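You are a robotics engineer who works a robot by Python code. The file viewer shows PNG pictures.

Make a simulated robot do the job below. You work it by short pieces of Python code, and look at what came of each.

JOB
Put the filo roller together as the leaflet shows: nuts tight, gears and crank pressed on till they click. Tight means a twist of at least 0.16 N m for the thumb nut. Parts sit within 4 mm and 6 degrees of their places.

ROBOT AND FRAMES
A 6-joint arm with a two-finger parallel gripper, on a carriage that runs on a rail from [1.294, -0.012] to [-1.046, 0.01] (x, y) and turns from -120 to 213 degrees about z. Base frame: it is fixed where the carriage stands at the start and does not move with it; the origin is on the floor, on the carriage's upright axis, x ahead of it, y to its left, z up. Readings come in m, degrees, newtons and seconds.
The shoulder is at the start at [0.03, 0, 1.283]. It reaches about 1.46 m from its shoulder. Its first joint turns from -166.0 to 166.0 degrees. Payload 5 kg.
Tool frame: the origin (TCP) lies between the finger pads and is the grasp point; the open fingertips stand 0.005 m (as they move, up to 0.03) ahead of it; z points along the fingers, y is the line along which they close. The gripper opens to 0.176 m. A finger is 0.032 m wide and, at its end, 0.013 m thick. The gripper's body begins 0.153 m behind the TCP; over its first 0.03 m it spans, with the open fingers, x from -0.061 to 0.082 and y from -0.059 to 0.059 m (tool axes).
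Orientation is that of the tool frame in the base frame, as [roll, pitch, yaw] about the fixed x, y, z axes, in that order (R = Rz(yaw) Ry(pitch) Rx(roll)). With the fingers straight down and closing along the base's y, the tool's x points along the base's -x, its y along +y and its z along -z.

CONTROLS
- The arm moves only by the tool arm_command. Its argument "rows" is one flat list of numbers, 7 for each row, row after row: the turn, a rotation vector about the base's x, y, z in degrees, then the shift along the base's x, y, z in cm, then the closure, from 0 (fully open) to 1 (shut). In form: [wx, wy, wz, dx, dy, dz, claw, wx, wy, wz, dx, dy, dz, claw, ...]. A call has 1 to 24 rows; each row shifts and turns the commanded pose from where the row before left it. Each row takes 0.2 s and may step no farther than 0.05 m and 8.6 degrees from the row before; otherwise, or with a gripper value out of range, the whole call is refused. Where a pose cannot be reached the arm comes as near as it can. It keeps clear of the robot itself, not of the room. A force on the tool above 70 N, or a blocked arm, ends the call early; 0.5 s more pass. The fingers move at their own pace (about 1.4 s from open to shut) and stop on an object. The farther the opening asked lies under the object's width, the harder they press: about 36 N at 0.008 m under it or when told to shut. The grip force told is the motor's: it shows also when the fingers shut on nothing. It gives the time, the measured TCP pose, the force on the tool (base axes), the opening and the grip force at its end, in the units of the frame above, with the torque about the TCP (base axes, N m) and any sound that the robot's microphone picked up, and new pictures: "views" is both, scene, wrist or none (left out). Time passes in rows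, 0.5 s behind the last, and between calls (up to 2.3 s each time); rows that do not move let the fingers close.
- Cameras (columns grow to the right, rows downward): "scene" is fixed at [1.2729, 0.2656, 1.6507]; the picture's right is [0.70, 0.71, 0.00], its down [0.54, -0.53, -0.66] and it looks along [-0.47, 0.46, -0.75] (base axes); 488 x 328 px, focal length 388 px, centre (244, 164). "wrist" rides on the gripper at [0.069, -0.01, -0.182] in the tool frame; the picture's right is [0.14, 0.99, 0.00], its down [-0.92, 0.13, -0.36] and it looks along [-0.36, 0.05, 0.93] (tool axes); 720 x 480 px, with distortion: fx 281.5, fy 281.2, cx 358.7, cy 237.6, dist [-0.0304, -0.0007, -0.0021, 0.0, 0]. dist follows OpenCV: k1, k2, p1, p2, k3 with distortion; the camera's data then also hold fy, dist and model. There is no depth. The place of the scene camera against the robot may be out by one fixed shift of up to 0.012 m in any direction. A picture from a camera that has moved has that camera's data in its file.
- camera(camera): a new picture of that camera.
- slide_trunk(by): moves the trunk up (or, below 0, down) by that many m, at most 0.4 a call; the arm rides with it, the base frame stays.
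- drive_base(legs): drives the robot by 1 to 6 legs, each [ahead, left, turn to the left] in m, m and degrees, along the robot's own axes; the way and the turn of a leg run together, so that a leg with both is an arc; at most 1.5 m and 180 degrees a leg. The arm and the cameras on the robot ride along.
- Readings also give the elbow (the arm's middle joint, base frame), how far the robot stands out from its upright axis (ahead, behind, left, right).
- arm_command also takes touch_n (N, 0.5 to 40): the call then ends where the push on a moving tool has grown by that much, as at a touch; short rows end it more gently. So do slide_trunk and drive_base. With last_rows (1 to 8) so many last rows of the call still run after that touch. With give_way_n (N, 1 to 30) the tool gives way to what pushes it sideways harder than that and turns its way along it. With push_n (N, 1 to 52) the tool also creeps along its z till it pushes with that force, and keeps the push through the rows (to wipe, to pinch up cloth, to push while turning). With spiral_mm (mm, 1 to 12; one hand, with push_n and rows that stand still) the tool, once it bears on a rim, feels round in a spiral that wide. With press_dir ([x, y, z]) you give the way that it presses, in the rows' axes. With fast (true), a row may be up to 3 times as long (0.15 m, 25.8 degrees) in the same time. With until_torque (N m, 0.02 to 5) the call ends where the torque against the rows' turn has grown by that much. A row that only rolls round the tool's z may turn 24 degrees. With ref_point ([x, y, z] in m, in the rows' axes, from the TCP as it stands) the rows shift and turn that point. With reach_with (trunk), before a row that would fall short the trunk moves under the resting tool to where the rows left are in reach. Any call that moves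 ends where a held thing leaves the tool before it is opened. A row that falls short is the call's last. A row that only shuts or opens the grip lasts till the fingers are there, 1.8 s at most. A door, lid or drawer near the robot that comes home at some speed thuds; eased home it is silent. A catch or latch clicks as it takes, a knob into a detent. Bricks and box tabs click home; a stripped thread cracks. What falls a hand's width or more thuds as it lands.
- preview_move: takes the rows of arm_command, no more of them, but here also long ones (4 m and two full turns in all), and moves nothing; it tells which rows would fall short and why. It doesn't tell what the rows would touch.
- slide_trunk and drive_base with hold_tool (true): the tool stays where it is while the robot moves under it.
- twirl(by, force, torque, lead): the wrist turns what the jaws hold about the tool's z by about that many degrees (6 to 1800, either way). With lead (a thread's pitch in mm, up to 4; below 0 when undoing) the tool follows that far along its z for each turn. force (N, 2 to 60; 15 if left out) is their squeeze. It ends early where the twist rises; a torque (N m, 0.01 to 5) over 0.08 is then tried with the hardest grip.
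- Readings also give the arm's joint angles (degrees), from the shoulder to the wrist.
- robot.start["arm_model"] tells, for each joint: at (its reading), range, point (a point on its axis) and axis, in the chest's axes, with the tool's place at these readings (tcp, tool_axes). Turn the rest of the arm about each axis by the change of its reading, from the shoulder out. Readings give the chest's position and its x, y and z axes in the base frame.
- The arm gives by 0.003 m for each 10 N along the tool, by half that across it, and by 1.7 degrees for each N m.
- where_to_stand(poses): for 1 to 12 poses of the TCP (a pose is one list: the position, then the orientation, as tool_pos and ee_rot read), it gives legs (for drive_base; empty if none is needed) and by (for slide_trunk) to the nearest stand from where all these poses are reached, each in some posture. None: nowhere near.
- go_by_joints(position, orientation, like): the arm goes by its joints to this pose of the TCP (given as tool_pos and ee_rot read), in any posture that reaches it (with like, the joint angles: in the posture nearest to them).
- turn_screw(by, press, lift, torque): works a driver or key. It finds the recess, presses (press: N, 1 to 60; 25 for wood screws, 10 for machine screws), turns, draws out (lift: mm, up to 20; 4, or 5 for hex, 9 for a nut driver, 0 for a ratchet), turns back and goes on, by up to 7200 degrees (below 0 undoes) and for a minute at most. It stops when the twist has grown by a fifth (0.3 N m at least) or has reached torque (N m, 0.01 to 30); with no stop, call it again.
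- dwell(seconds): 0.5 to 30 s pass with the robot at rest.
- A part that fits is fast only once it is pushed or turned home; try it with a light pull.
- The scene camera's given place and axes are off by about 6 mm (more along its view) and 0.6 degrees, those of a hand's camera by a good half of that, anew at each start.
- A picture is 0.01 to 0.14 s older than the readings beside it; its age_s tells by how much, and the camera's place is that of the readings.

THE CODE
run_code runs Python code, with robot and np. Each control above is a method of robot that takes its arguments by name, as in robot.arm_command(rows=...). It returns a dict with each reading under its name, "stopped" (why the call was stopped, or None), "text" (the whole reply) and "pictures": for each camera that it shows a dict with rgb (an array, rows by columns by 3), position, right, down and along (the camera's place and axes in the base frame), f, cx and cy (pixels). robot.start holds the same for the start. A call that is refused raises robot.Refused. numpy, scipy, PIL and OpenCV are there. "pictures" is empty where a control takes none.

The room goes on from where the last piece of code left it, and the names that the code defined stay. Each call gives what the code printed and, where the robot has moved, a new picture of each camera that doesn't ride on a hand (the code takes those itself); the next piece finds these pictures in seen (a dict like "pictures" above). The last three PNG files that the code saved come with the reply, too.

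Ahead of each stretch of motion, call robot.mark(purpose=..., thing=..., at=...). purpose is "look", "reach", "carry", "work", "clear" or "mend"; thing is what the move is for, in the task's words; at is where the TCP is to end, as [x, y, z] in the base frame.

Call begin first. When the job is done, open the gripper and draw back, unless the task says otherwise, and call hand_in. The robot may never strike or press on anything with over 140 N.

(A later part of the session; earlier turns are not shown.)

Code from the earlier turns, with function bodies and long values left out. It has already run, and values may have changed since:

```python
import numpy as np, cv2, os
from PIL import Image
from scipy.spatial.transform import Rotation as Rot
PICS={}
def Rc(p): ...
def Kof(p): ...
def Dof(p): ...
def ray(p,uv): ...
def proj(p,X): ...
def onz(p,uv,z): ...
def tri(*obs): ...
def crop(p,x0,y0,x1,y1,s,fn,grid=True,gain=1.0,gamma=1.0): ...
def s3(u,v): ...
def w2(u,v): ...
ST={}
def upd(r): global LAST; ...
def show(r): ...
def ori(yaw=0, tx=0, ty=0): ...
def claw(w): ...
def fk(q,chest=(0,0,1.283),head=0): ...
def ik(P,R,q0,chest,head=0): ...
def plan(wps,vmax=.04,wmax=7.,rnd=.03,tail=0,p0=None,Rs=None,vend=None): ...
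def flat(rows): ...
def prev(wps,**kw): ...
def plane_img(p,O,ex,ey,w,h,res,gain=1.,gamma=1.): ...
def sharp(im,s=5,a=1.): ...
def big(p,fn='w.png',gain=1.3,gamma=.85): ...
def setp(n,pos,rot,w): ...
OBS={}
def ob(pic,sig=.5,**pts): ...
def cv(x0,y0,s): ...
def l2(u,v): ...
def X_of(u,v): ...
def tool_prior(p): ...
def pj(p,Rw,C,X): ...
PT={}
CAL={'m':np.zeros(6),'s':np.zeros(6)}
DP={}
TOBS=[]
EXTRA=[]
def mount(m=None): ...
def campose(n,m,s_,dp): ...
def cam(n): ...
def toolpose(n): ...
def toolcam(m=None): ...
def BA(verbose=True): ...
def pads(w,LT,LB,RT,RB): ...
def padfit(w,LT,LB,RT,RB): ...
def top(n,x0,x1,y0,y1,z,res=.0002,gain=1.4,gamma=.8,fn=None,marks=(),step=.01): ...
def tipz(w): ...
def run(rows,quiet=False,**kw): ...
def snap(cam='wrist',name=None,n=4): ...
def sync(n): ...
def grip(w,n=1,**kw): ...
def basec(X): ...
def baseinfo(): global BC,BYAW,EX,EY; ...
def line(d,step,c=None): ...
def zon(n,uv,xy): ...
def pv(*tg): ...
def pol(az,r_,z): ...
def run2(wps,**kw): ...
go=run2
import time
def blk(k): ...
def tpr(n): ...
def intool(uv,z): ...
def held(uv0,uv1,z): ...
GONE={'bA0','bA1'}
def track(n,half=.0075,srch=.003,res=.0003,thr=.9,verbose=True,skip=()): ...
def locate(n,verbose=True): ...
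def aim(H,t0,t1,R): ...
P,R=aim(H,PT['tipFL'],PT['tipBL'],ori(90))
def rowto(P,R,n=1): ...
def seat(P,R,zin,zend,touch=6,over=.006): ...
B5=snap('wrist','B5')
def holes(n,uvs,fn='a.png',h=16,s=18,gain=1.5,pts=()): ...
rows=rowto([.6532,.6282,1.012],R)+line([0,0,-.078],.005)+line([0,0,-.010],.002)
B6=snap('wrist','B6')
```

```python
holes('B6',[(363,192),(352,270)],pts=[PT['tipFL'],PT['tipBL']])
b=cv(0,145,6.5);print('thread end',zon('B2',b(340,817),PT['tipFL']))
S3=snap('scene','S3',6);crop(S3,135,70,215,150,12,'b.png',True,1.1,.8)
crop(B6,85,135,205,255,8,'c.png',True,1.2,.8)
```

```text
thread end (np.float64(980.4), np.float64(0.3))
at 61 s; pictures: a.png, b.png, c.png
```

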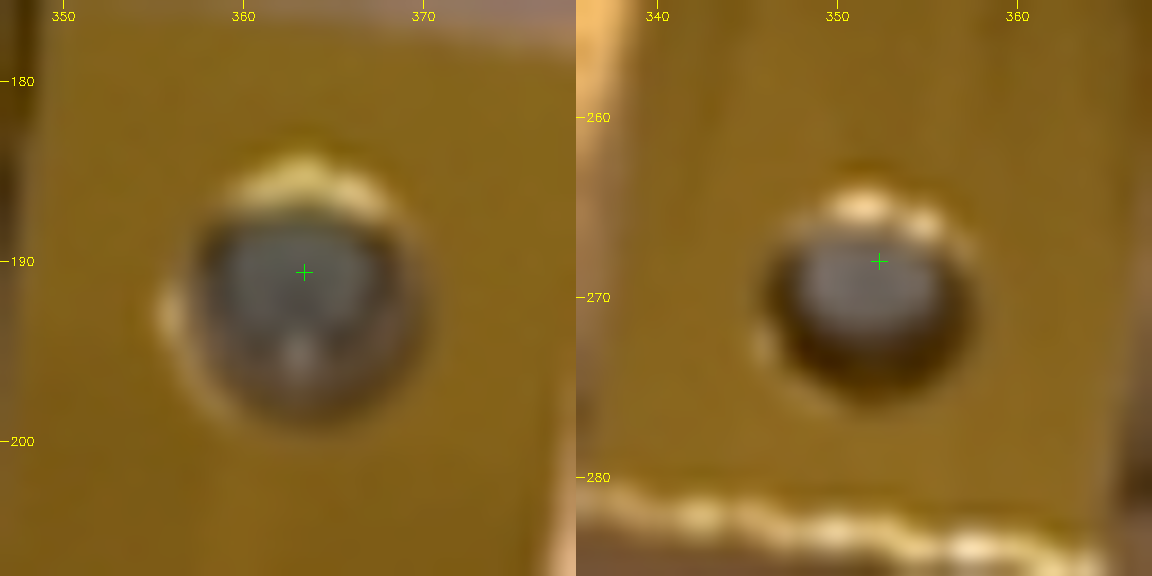

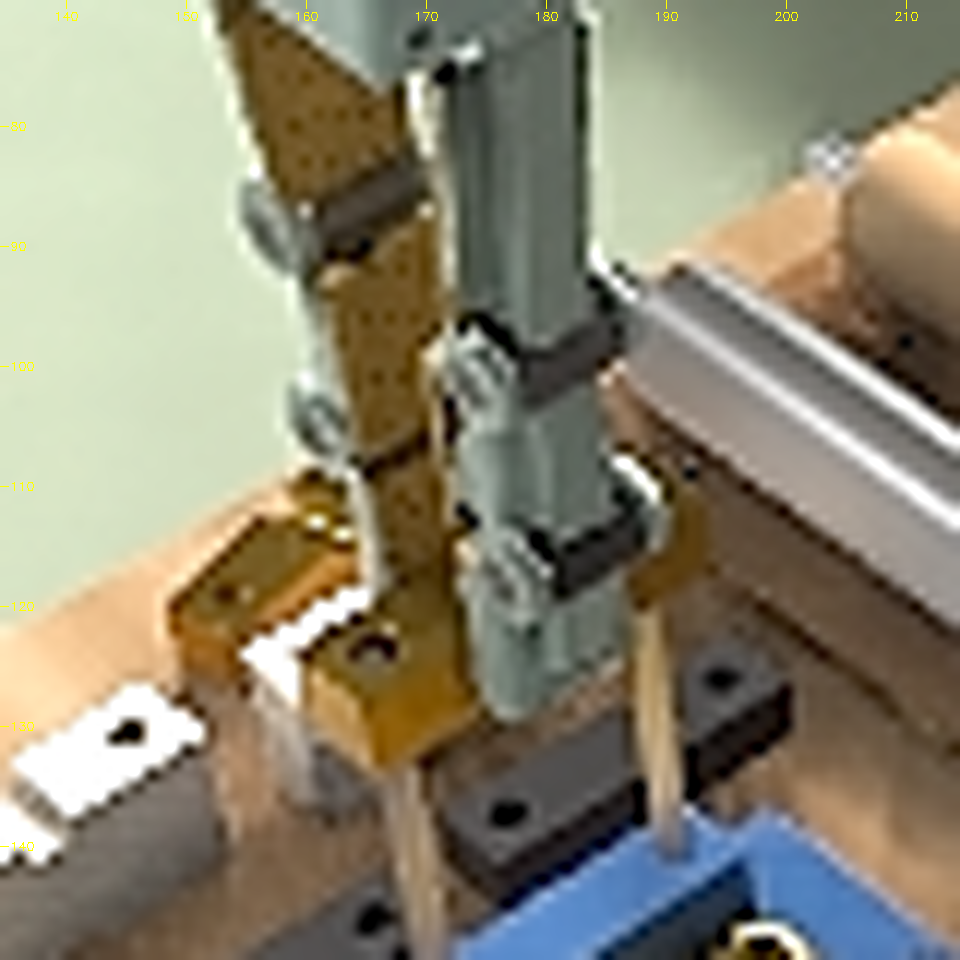

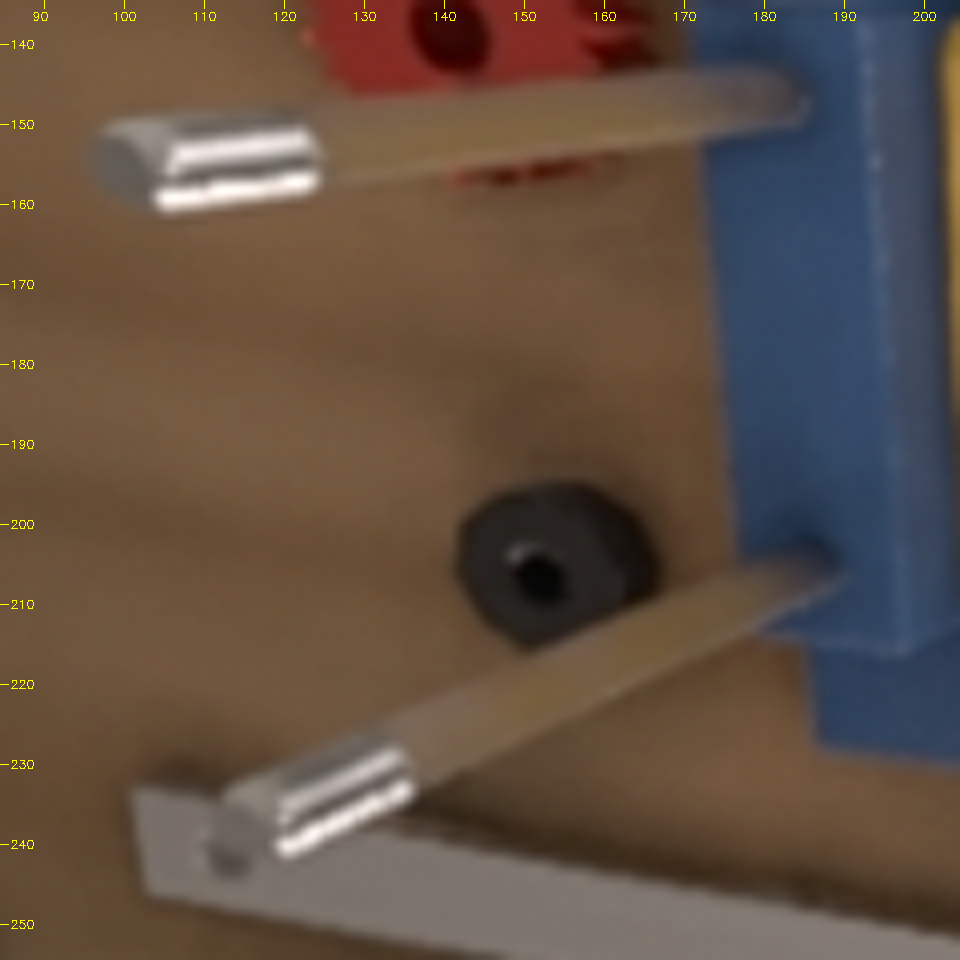

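```python
sync('B6')
def still(n): return [[0]*6+[ST['claw']]]*n
r=run(still(4),push_n=9,spiral_mm=2)
B7=snap('wrist','B7');track('B7');big(B7,gain=1.1)
```

```text
t 70.8 stop None pos [0.6535, 0.6291, 0.9371] rot [-178.8, -4.2, -88.9] F [-0.7, 2.0, -3.2] T [-0.03, 0.0, 0.0] w 0.0236 g 35.6 J [-14.6, 45.1, 0.0, 119.1, 0.2, 20.2, 16.9]
   | mean force: [-0.41, 0.41, -0.75]
   | joints allow a turn about the tool's z of: [150.0, -190.0]
   | the tool went since the first touch: [-0.0004, 0.0005, -0.0801]
   reading-plan mm [  0.    0.8 -80. ] deg [-4.22 -1.49  0.84] est [653.5 629.1 937.1]
B7 marks {'baseBR': 0.5, 'baseFL': 0.8, 'baseFR': 0.5, 'pinBR': 0.9, 'sA0': 0.2, 'sB1': 0.6, 'cA0': 0.6, 'cA1': 0.1, 'wA0': 0.2, 'wA1': 0.5, 'wB0': 0.3} dp [0.1 0.  0.1]
B7 tool [653.3 629.2 936.6] [91.1  -4.23 -1.29]
at 71 s; pictures: scene, w.png
```

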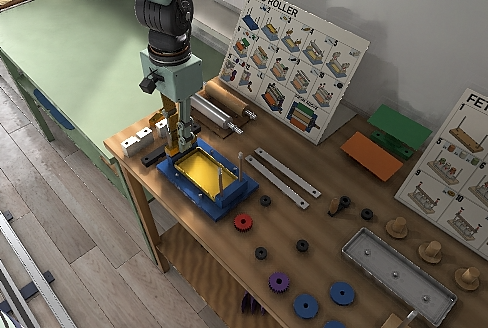

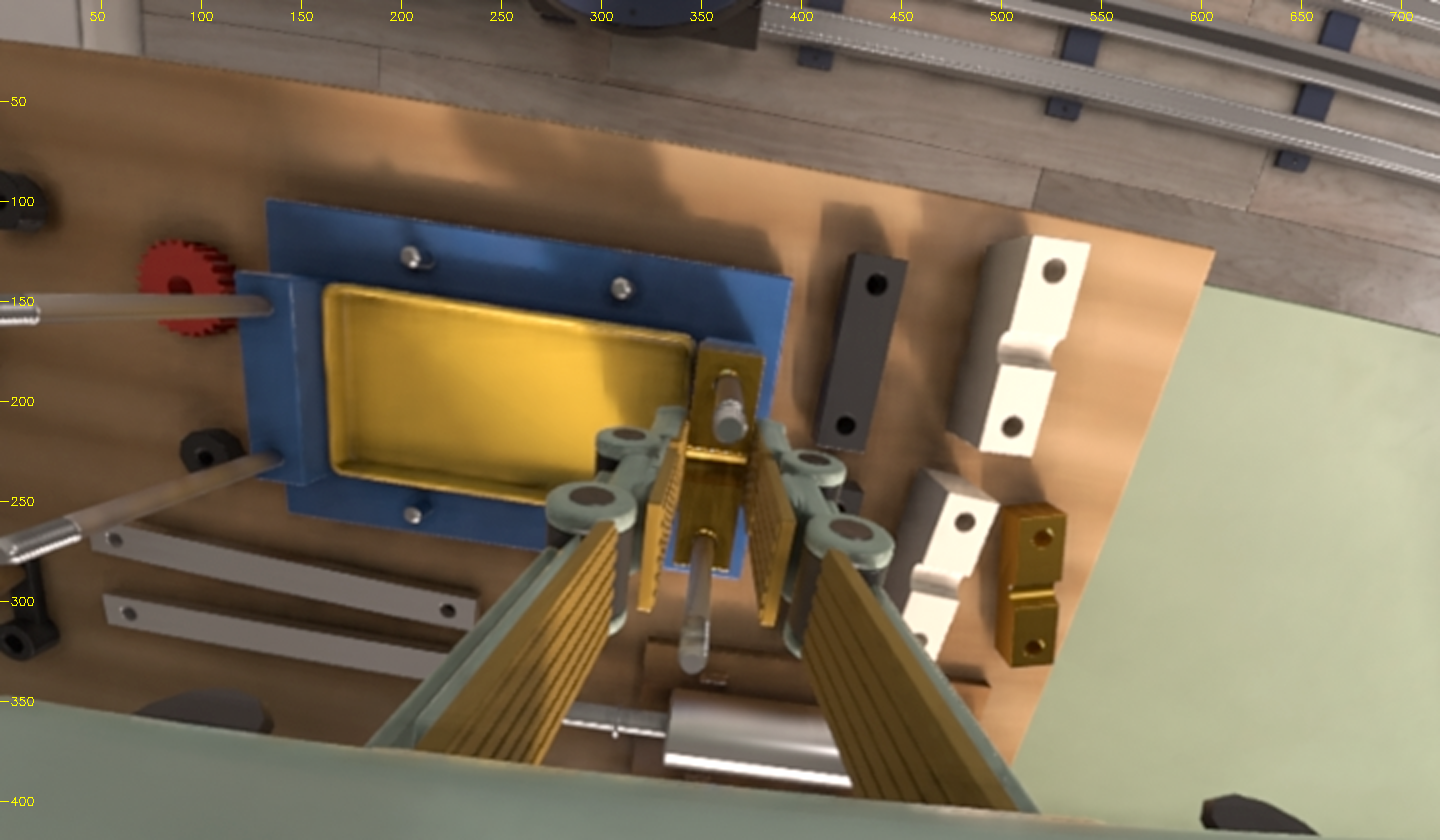

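```python
sync('B7')
Rl=Rot.from_euler('x',2,degrees=True)*ST['R']
rows=rowto([.6533,.6288,.9325],Rl,3)+line([0,0,-.008],.0016)
r=run(rows,touch_n=7)
B8=snap('wrist','B8');track('B8');S4=snap('scene','S4',6);crop(S4,145,115,225,185,12,'b.png',True,1.1,.8);crop(B8,290,150,430,310,7,'a.png',True,1.3,.8)
```

```text
t 72.3 stop stopped in row 5: the force on the tool changed by as much as was asked; the commanded pose now lies on the row's line, as far along as the tool got pos [0.6521, 0.627, 0.9338] rot [-178.5, -2.4, -89.3] F [0.4, -0.4, -2.6] T [-0.02, -0.04, 0.01] w 0.0236 g 35.5 J [-15.0, 45.0, 0.0, 120.4, -2.1, 17.3, 19.9]
   | joints allow a turn about the tool's z of: [150.0, -190.0]
   | stopped in row 5: the force on the tool changed by as much as was asked; the commanded pose now lies on the row's line, as far along as the tool got
   reading-plan mm [-1.2 -1.8  9.3] deg [-0.14 -0.26 -0.3 ] est [652.1 627.  933.8]
B8 marks {'baseBR': 0.4, 'baseFL': 1.0, 'baseFR': 0.3, 'crank': 0.1, 'nutA': 1.8, 'pinBR': 1.0, 'pinFL': 0.3, 'red': 0.7, 'sA0': 0.3, 'sB1': 0.3, 'cA0': 0.6, 'cA1': 0.1, 'wA0': 0.2, 'wA1': 0.4, 'wB0': 0.1} dp [ 0.2  0.3 -0.3]
B8 tool [652.6 628.1 933.9] [90.72 -2.39 -1.5 ]
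at 72 s; pictures: scene, b.png, a.png
```

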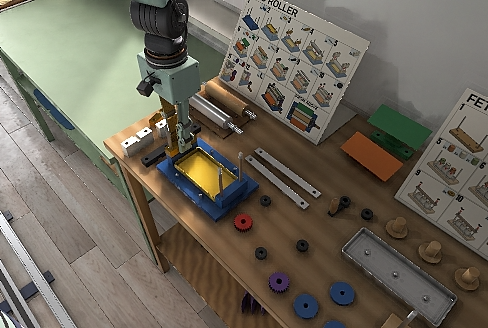

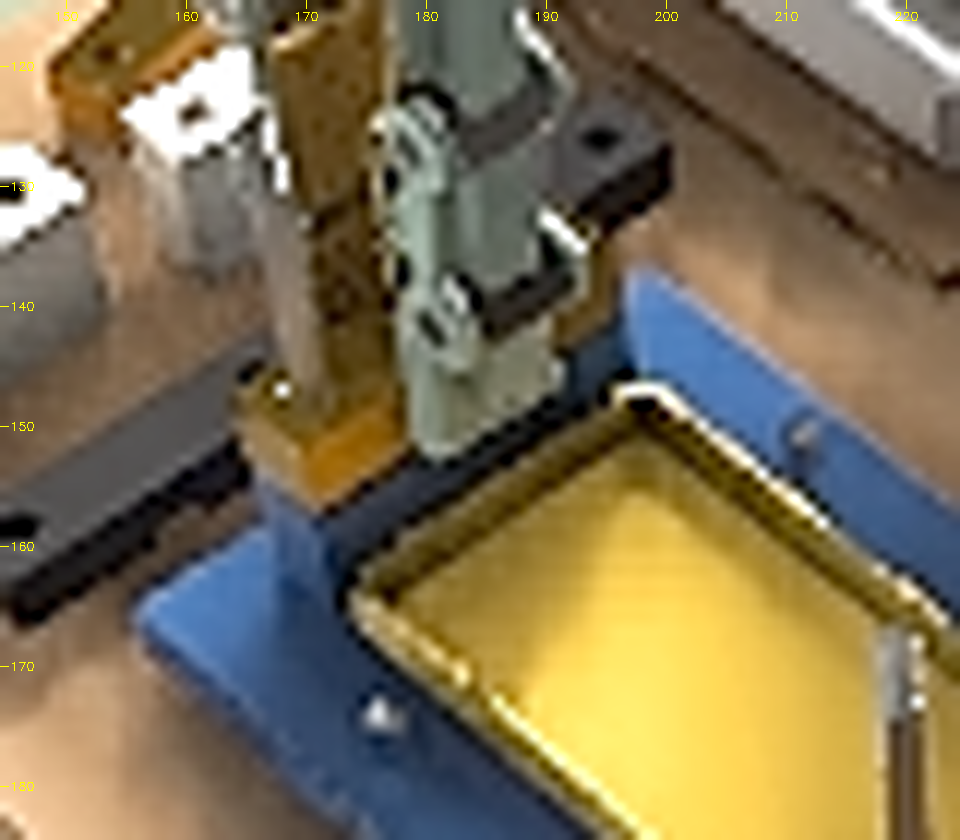

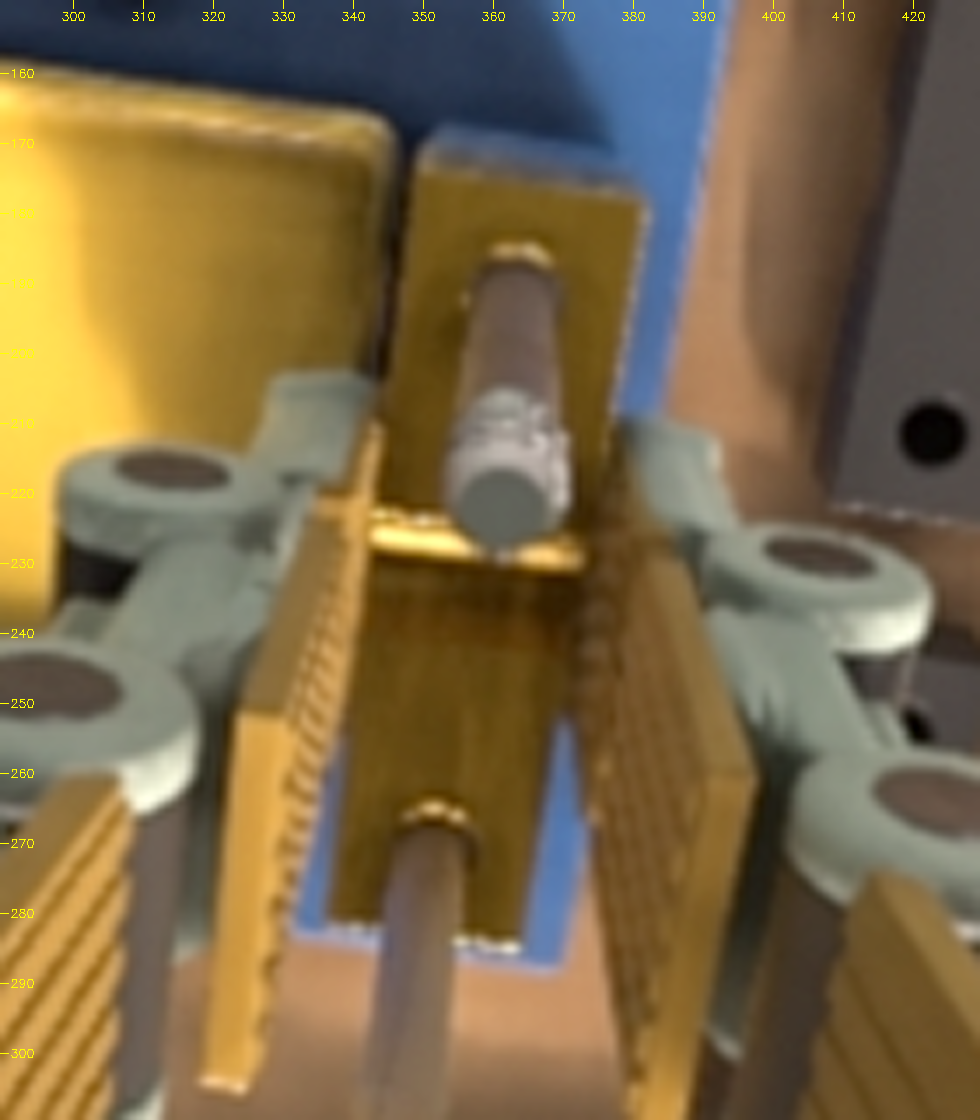

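```python
ob('B8',.4,tipFL=cv(290,150,7)(502,507))
sync('B8')
robot.mark(purpose='clear',thing='brass block',at=[.653,.629,.975])
grip(.032,quiet=True)
g=np.array([.4762,.6852,.8825])
robot.mark(purpose='reach',thing='brass block',at=list(g))
r=go([([.653,.629,.98],ori(90.4),None),([.585,.629,.985],None,None),(g+[0,0,.075],ori(104.4),claw(.031)),(g,None,None)],vmax=.035,rnd=.03,vend=.17)
r=grip(.012)
B9=snap('wrist','B9');GONE|={'bB0','bB1'};track('B9');big(B9,gain=1.1);holes('B9',[(363,192),(352,270)])
```

```text
t 75.8 stop None pos [0.4779, 0.6828, 0.8821] rot [-180.0, -0.3, -75.8] F [-0.2, 0.3, -0.9] T [-0.01, -0.04, 0.0] w 0.032 g 0.1 J [-26.1, 53.2, 0.0, 105.2, -0.3, 21.7, 15.5]
   | joints allow a turn about the tool's z of: [150.0, -180.0]
   reading-plan mm [ 1.7 -2.4 -0.4] deg [-0.29 -0.07 -0.2 ] est [476.6 684.6 882.4]
t 76.6 stop None pos [0.478, 0.6828, 0.8825] rot [-179.8, -0.1, -75.2] F [-0.5, 0.0, 0.5] T [0.0, -0.04, -0.01] w 0.0238 g 35.9 J [-26.1, 53.2, 0.0, 105.3, -0.4, 21.7, 15.2]
   | mean force: [0.1, 0.09, 0.04]
   | joints allow a turn about the tool's z of: [150.0, -180.0]
   reading-plan mm [ 1.4 -1.8  0.1] deg [ 0.03 -0.2   0.45] est [477.  684.2 882.4]
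B9 marks {'baseBL': 1.5, 'cA1': 0.4, 'cB0': 0.6, 'cB1': 0.5, 'wA1': 1.1, 'wB0': 0.4, 'wB1': 0.6} dp [0.  0.3 0.1]
B9 tool [477.3 684.7 882.4] [ 1.0461e+02 -4.0000e-02 -8.0000e-02]
at 77 s; pictures: scene, w.png, a.png
```

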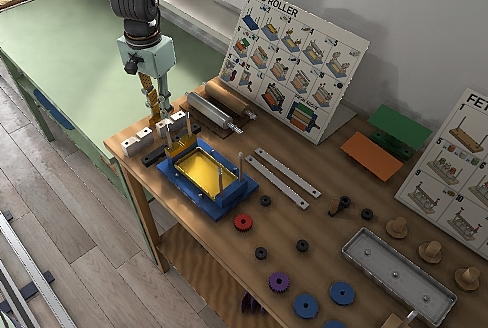

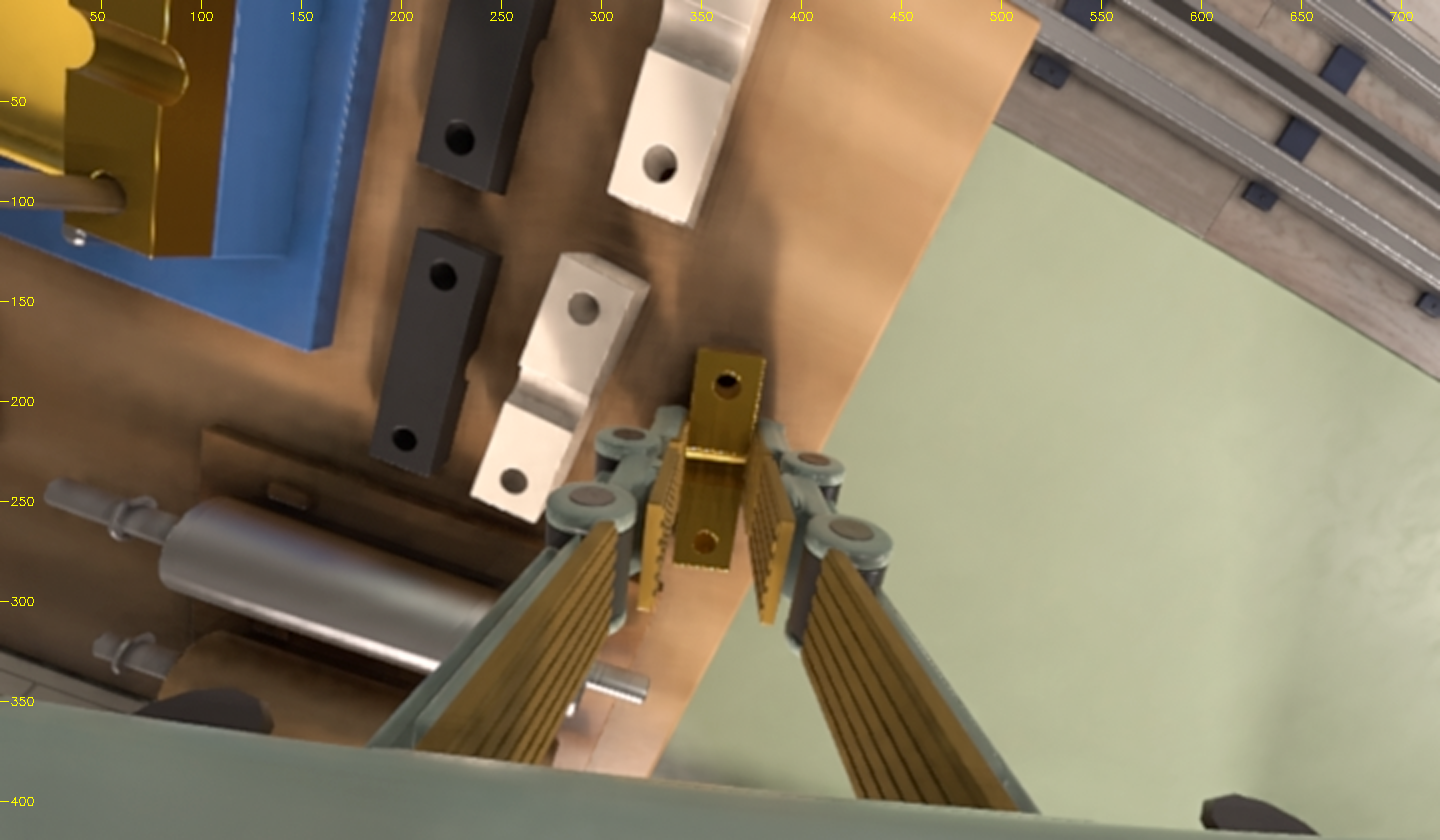

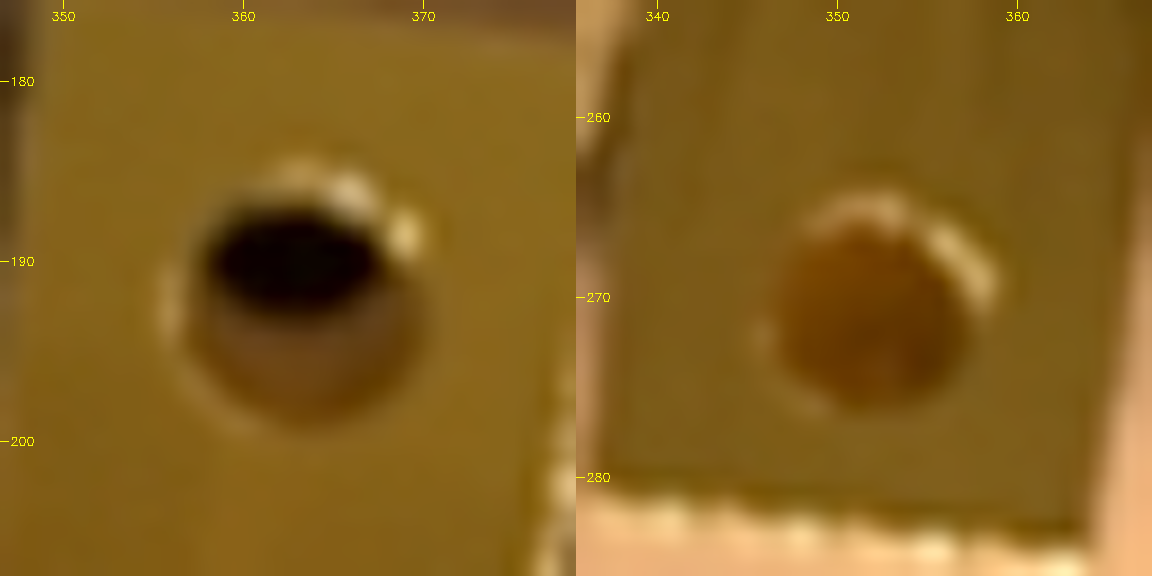

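```python
c=cv(85,135,8)
ob('B6',.5,tipFR=c(122,165),tipBR=c(241,834))
ob('B6',.8,footFR=c(775,95),footBR=c(812,565))
for k in[('B3','baseFL'),('B8','nutA'),('B9','baseBL')]: OBS.pop(k,None)
from scipy.sparse import lil_matrix
def BA(verbose=True,only=None):
    from collections import Counter
    cnt=Counter(k for _,k in OBS);names=sorted(k for k in cnt if cnt[k]>1);ix={k:i for i,k in enumerate(names)}
    pics=sorted({n for n,k in OBS if k in ix});wp=[n for n in pics if n[0]!='S'];o0=12+6*len(wp)
    for k in names:
        if k not in PT: PT[k]=tri(*[(cam(n),OBS[(n,k)][:2]) for n in pics if (n,k) in OBS])[0]
    G={n:(np.array([ix[k] for m_,k in OBS if m_==n and k in ix]),np.array([OBS[(m_,k)] for m_,k in OBS if m_==n and k in ix])) for n in pics}
    x=np.r_[CAL['m'],CAL['s'],np.concatenate([DP.get(n,np.zeros(6)) for n in wp]),np.concatenate([PT[k] for k in names])];N=len(x)
    def rest(x):
        m=x[:6];X=x[o0:].reshape(-1,3);mp,mR=mount(m)
        return np.concatenate([((pj(PICS['W0'],mR.as_matrix(),mp,np.array([t[1] for t in TOBS]))-np.array([t[0] for t in TOBS]))/np.array([[t[2]] for t in TOBS])).ravel()]+[np.atleast_1d(g(lambda k:X[ix[k]])) for g in EXTRA])
    used=set()
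    for g in EXTRA: g(lambda k:(used.add(ix[k]),PT[k])[1])
    rc=list(range(6))+[o0+3*i+j for i in used for j in range(3)];eps=1e-6
    pri=np.r_[[1/.003]*3,[1/.006]*3,[1/.01]*3,[1/.012]*3,([1/.0006]*3+[1/.0012]*3)*len(wp),np.zeros(3*len(names))]
    for it in range(8):
        Hh=np.diag(pri**2+1e-3);gg=pri**2*x;X=x[o0:].reshape(-1,3)
        for n in pics:
            i,o=G[n];cols=list(range(6,12)) if n[0]=='S' else list(range(6))+list(range(12+6*wp.index(n),18+6*wp.index(n)))
            def fr(v,XX):
                Rw,C=campose(n,None,v,None) if n[0]=='S' else campose(n,v[:6],None,v[6:]);return ((pj(PICS[n],Rw,C,XX)-o[:,:2])/o[:,2:]).ravel()
            v=x[cols];e=fr(v,X[i]);J=np.zeros((len(e),N))
            for j,cc in enumerate(cols): J[:,cc]=(fr(v+eps*np.eye(len(v))[j],X[i])-e)/eps
            for j in range(3): J[np.arange(len(e)),o0+3*np.repeat(i,2)+j]=(fr(v,X[i]+eps*np.eye(3)[j])-e)/eps
            w=1/np.sqrt(1+(e/1.5)**2);Hh+=J.T@(J*w[:,None]);gg+=J.T@(w*e)
        e=rest(x);J=np.zeros((len(e),N))
        for cc in rc: xx=x.copy();xx[cc]+=eps;J[:,cc]=(rest(xx)-e)/eps
        Hh+=J.T@J;gg+=J.T@e;x=x-np.linalg.solve(Hh,gg)
    CAL['m']=x[:6];CAL['s']=x[6:12];X=x[o0:].reshape(-1,3)
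    for j,n in enumerate(wp): DP[n]=x[12+6*j:18+6*j]
    for k in names: PT[k]=X[ix[k]]
    print('mount mm',(x[:3]*1e3).round(1),'deg',np.degrees(x[3:6]).round(2))
    if verbose:
        for n in pics:
            i,o=G[n];e=np.linalg.norm(np.atleast_2d(proj(cam(n),X[i]))-o[:,:2],axis=1);bad=[(names[j],round(float(v),1)) for j,v in zip(i,e) if v>1.3]
            if bad: print(n,bad)
t0=time.time();BA();baseinfo();print(time.time()-t0)
for k in('FL','BL','FR','BR'): print(k,(PT['tip'+k]*1e3).round(2))
print(tpr('B6'),tpr('B7'),tpr('B8'),tpr('B9'))
H=held((363.2,191.9),(352,270.6),.0148)
Hf=held((363.2,191.9),(351.8,270.5),.0148)
for n in('B6','B7','B8'):
    p_,R_=toolpose(n);print(n,[((p_+R_.apply(h+[0,0,.009])-PT[t])[:2]*1e3).round(2) for h,t in zip(Hf,('tipFL','tipBL'))])
```

```text
mount mm [ 4.6  1.5 -4.7] deg [ 0.23 -0.01  0.05]
S0 [('tipFL', 1.5)]
W0 [('footFL', 1.4)]
base [748.4 629.4 999.9] yaw 0.42 pitch 190.60832874239668 63.97862834143137
1.000565767288208
FL [653.39 596.72 999.91]
BL [652.81 660.64 999.9 ]
FR [843.96 598.07 999.82]
BR [843.45 662.11 999.85]
(array([ 653.3,  628.3, 1016.8]), array([9.032e+01, 4.000e-02, 2.700e-01])) (array([653.1, 629.2, 936.4]), array([91.09, -4.24, -1.28])) (array([652.3, 628. , 933.7]), array([90.73, -2.39, -1.49])) (array([477.1, 684.8, 882.3]), array([ 1.0459e+02, -4.0000e-02, -7.0000e-02]))
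held holes [31.1 -0.2 14.8] [-33.3   0.   14.8] len 64.5 ang -0.22
held holes [31.1 -0.2 14.8] [-33.2  -0.1  14.8] len 64.4 ang -0.07
B6 [array([0.2 , 0.44]), array([0.33, 0.91])]
B7 [array([ 1.03, -0.38]), array([ 0.4 , -0.09])]
B8 [array([ 0.15, -0.8 ]), array([-0.11, -0.38])]
at 77 s; pictures: none, as the robot has not moved
```

```python
def blockaim(H,side,R=None,bias=(0,-.0003)):
    P,R=aim(H,PT['tipF'+side],PT['tipB'+side],R or ori(90));P[:2]+=bias;return P,R
P,R=blockaim(H,'R');P[2]=1.041;print(P)
sync('B9')
robot.mark(purpose='carry',thing='brass block',at=list(P))
r=go([([.479,.685,.97],None,None),([.58,.67,1.07],ori(98),None),([P[0]-.01,P[1],1.065],R,None),(P,None,None)],vmax=.04,rnd=.04,vend=.2)
B10=snap('wrist','B10');track('B10');holes('B10',[(363,192),(352,270)],pts=[PT['tipFR'],PT['tipBR']])
```

```text
[0.84361609 0.62871047 1.041     ]
t 80.2 stop None pos [0.8449, 0.6284, 1.0394] rot [179.9, 0.0, -89.9] F [0.2, 0.3, -3.9] T [0.01, 0.06, 0.04] w 0.0238 g 36.0 J [2.9, 33.8, 0.0, 125.7, 0.2, 20.4, 0.3]
   | joints allow a turn about the tool's z of: [170.0, -170.0]
   reading-plan mm [ 1.3 -0.3 -1.6] deg [-0.    0.1  -0.14] est [ 843.9  628.6 1040.6]
B10 marks {'baseFR': 1.5, 'crank': 0.4, 'nutB': 0.3, 'purple': 0.5, 'red': 0.0, 'sB1': 0.1, 'cA0': 0.2, 'cB0': 0.1, 'cB1': 0.3, 'sA1': 0.2, 'wA0': 0.3, 'wA1': 0.3, 'wB0': 0.4, 'wB1': 0.4} dp [-0.3  0.2 -0.4]
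B10 tool [ 844.1  628.9 1039.6] [9.016e+01 1.000e-02 7.000e-02]
at 80 s; pictures: scene, a.png
```

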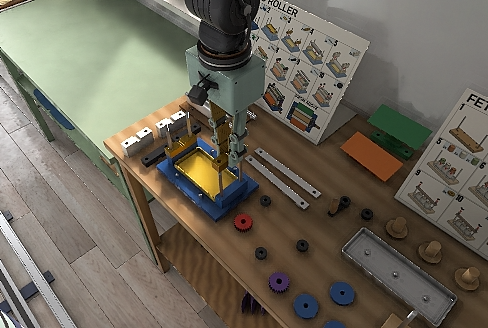

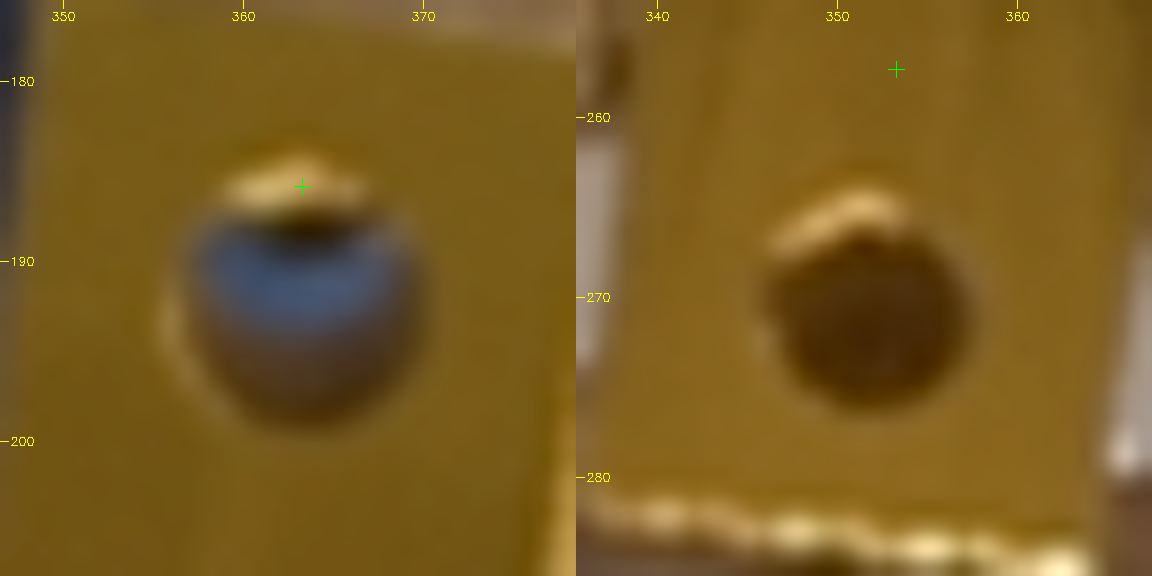

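```python
sync('B10')
robot.mark(purpose='carry',thing='brass block',at=[P[0],P[1],.933])
rows=rowto([P[0],P[1],1.036],R)+line([0,0,-.022],.0037)+line([0,0,-.078],.0065)+line([0,0,-.009],.002)
print(len(rows))
r=run(rows,touch_n=8)
B11=snap('wrist','B11');track('B11');holes('B11',[(363,192),(352,270)],pts=[PT['tipFR'],PT['tipBR']])
```

```text
24
t 86.3 stop stopped in row 24: the force on the tool changed by as much as was asked; the commanded pose now lies on the row's line, as far along as the tool got pos [0.8425, 0.6287, 0.9318] rot [179.9, 0.0, -89.9] F [-0.8, -0.2, -2.6] T [-0.01, 0.04, 0.02] w 0.0238 g 35.3 J [2.7, 43.7, 0.0, 126.4, 0.3, 9.8, 0.4]
   | joints allow a turn about the tool's z of: [170.0, -170.0]
   | stopped in row 24: the force on the tool changed by as much as was asked; the commanded pose now lies on the row's line, as far along as the tool got
   reading-plan mm [-1.1 -0.   4.8] deg [-0.    0.1  -0.14] est [842.5 628.7 931.8]
B11 marks {'crank': 0.2, 'purple': 0.3, 'red': 0.3, 'sB0': 0.3, 'cA0': 0.3, 'cB1': 0.6, 'sA1': 0.3, 'wA1': 0.4, 'wB0': 0.2} dp [0.5 0.2 0. ]
B11 tool [843.  628.8 932. ] [ 9.009e+01 -4.000e-02  4.000e-02]
at 86 s; pictures: scene, a.png
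```

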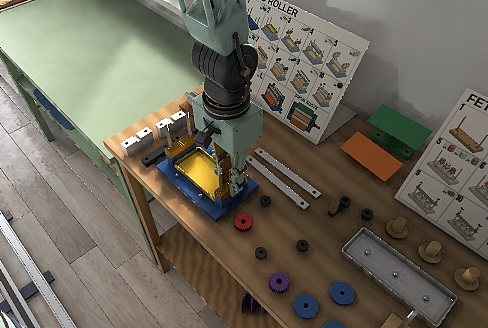

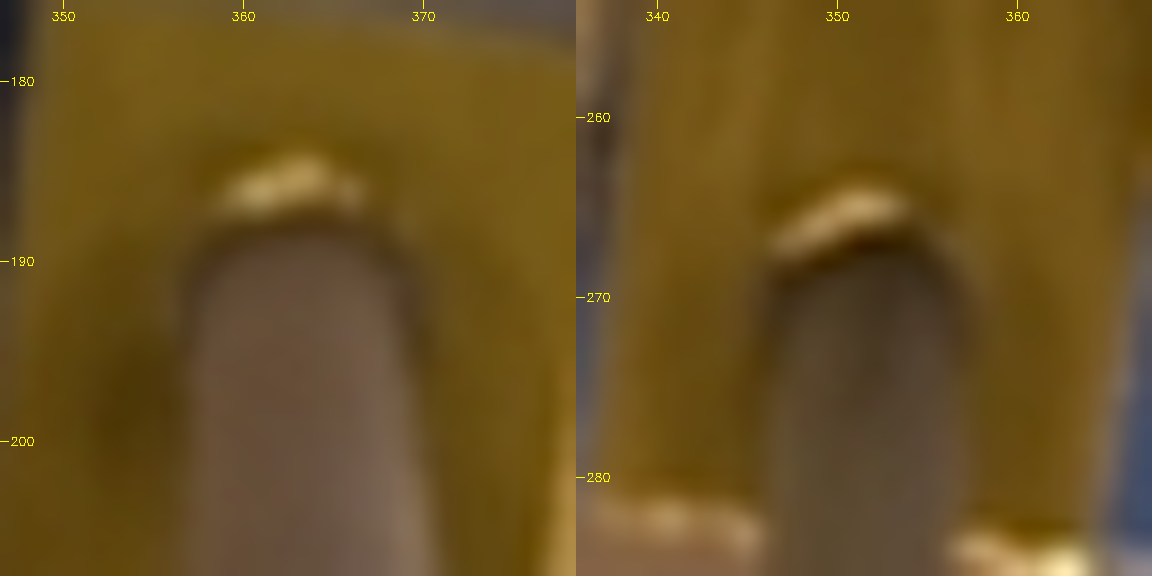

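```python
A=[top(n,.43,.76,.75,.92,.880,res=.00045,gain=1.1,gamma=.9,step=.02) for n in('T4','T6','B9','W0','S2','L1')]
Image.fromarray(np.vstack([np.hstack(A[i:i+2]) for i in(0,2,4)])).save('a.png')
big(B11,gain=1.2)
```

```text
at 86 s; pictures: a.png, w.png
```

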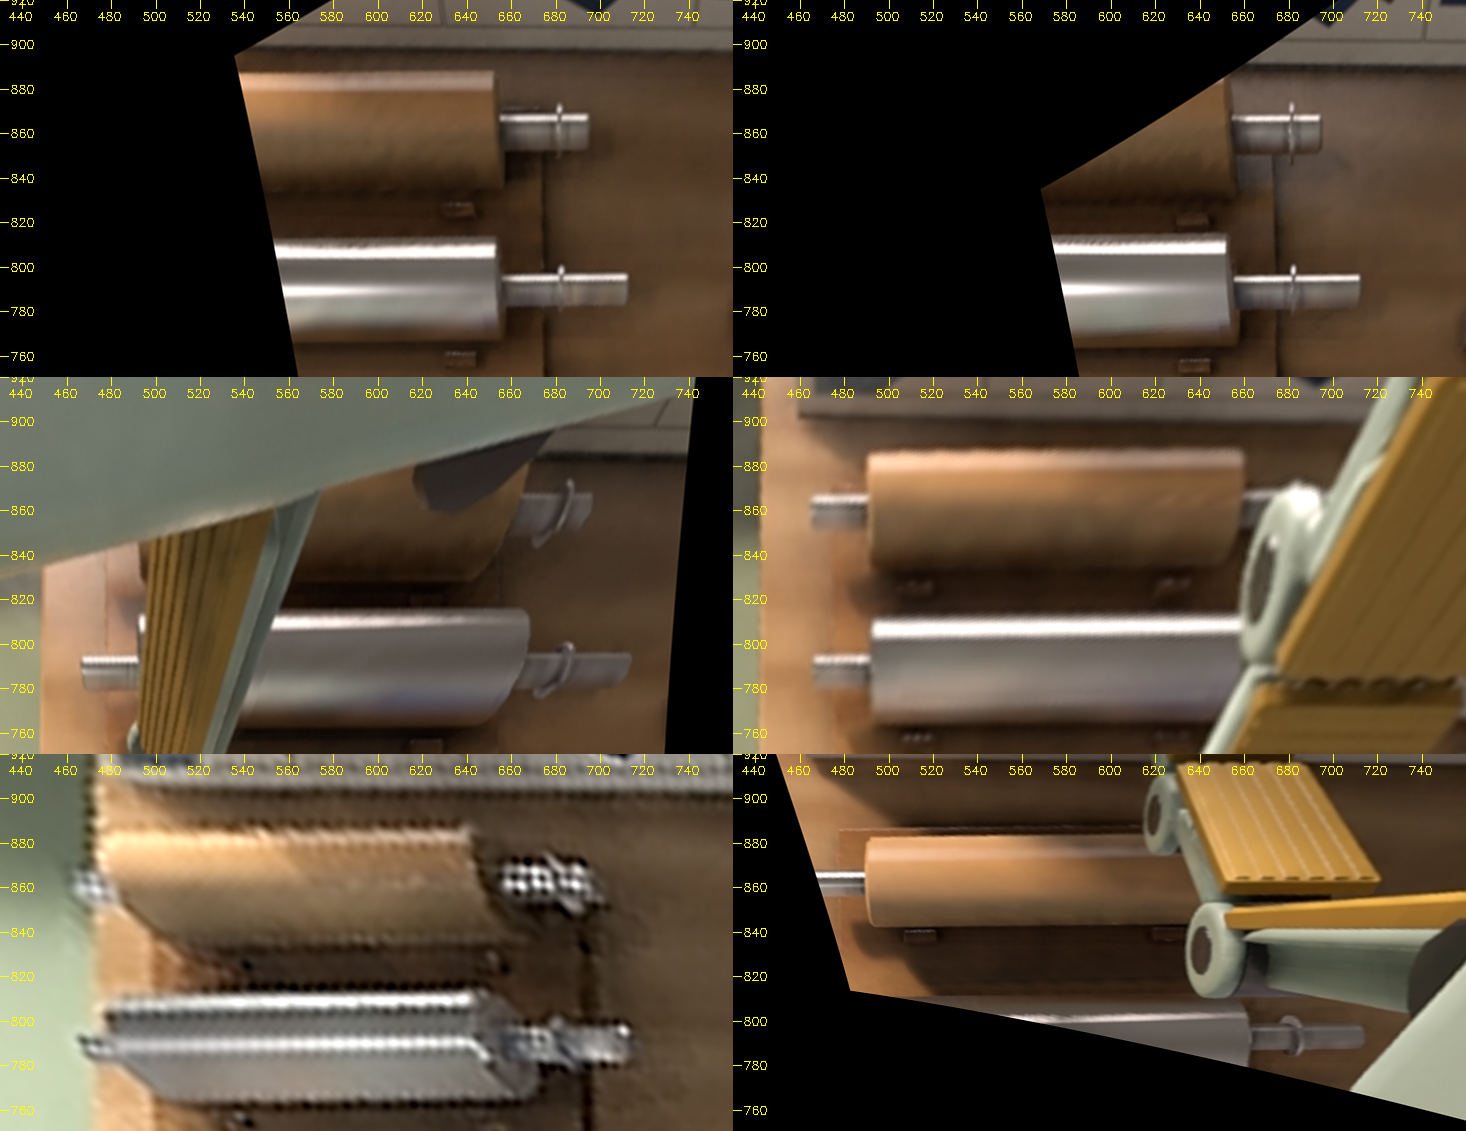

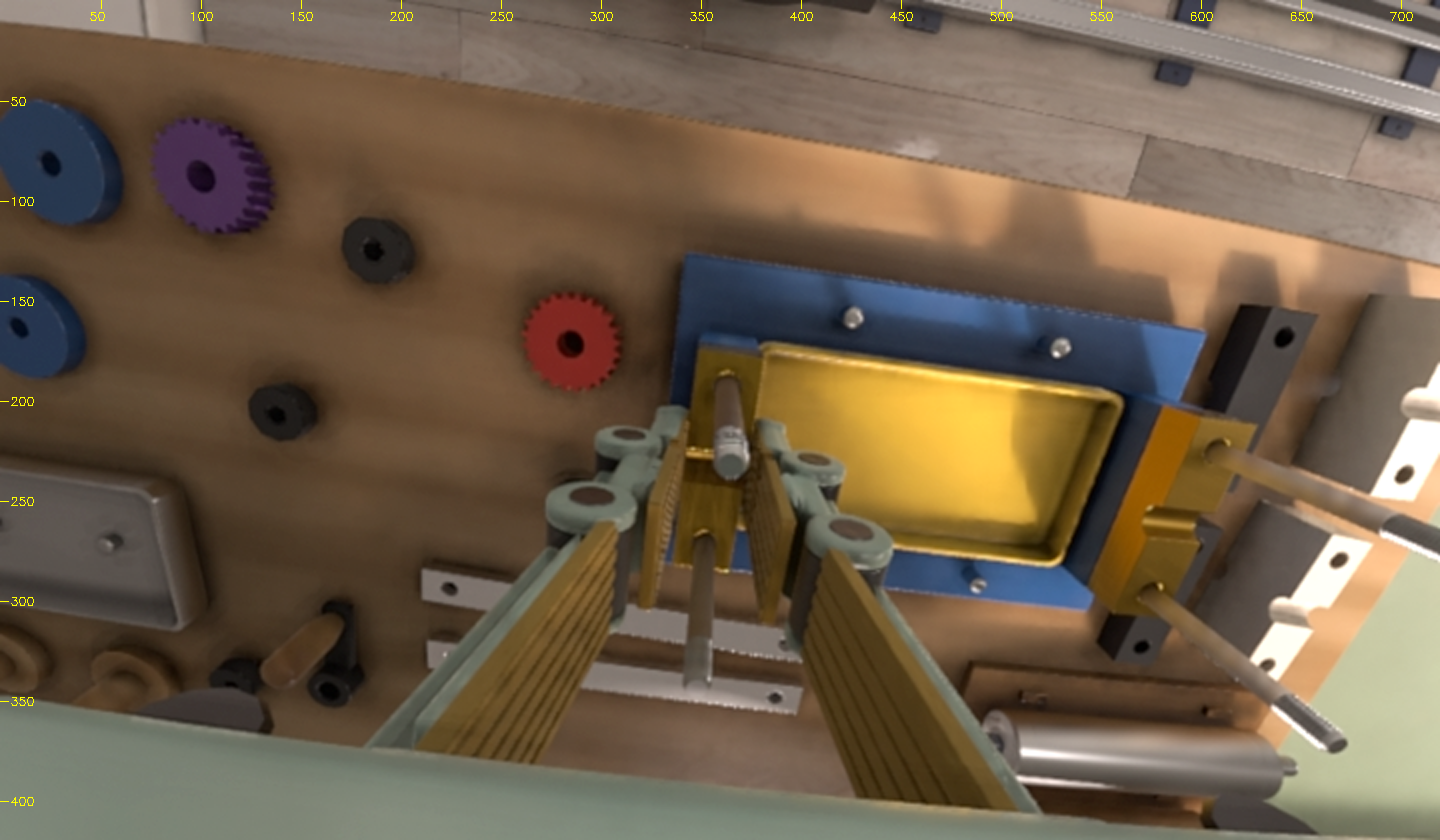

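```python
sync('B11')
robot.mark(purpose='clear',thing='brass block',at=[.843,.629,1.04])
grip(.033,quiet=True)
robot.mark(purpose='reach',thing='steel roller',at=[.575,.789,.955])
r=go([([.843,.629,1.055],None,None),([.80,.70,1.06],ori(70),None),([.60,.785,1.02],ori(5),claw(.052)),([.575,.789,.955],ori(0),None)],vmax=.045,wmax=8.4,rnd=.03)
R1=snap('wrist','R1');track('R1');big(R1,gain=1.1)
top('R1',.45,.73,.75,.90,.878,res=.0002,fn='a.png',gain=1.1,gamma=.9);
```

```text
t 90.9 stop None pos [0.5738, 0.7893, 0.9541] rot [-179.9, -0.1, -179.9] F [-0.6, 0.5, 0.0] T [0.03, 0.02, 0.01] w 0.0514 g 0.1 J [-16.3, 50.4, 0.0, 97.6, 0.3, 32.2, 109.6]
   | joints allow a turn about the tool's z of: [60.0, -280.0]
   reading-plan mm [-1.2  0.3 -0.9] deg [-0.1  0.1  0.1] est [574.7 789.1 954.8]
R1 marks {'sB0': 0.4, 'cA0': 0.5, 'cA1': 0.3, 'cB0': 0.4, 'wA0': 0.2, 'wA1': 0.2, 'wB0': 0.1, 'wB1': 0.9} dp [-0.7 -0.8 -0.1]
R1 tool [574.4 789.5 954.4] [ 0.02 -0.1   0.06]
at 91 s; pictures: scene, w.png, a.png
```

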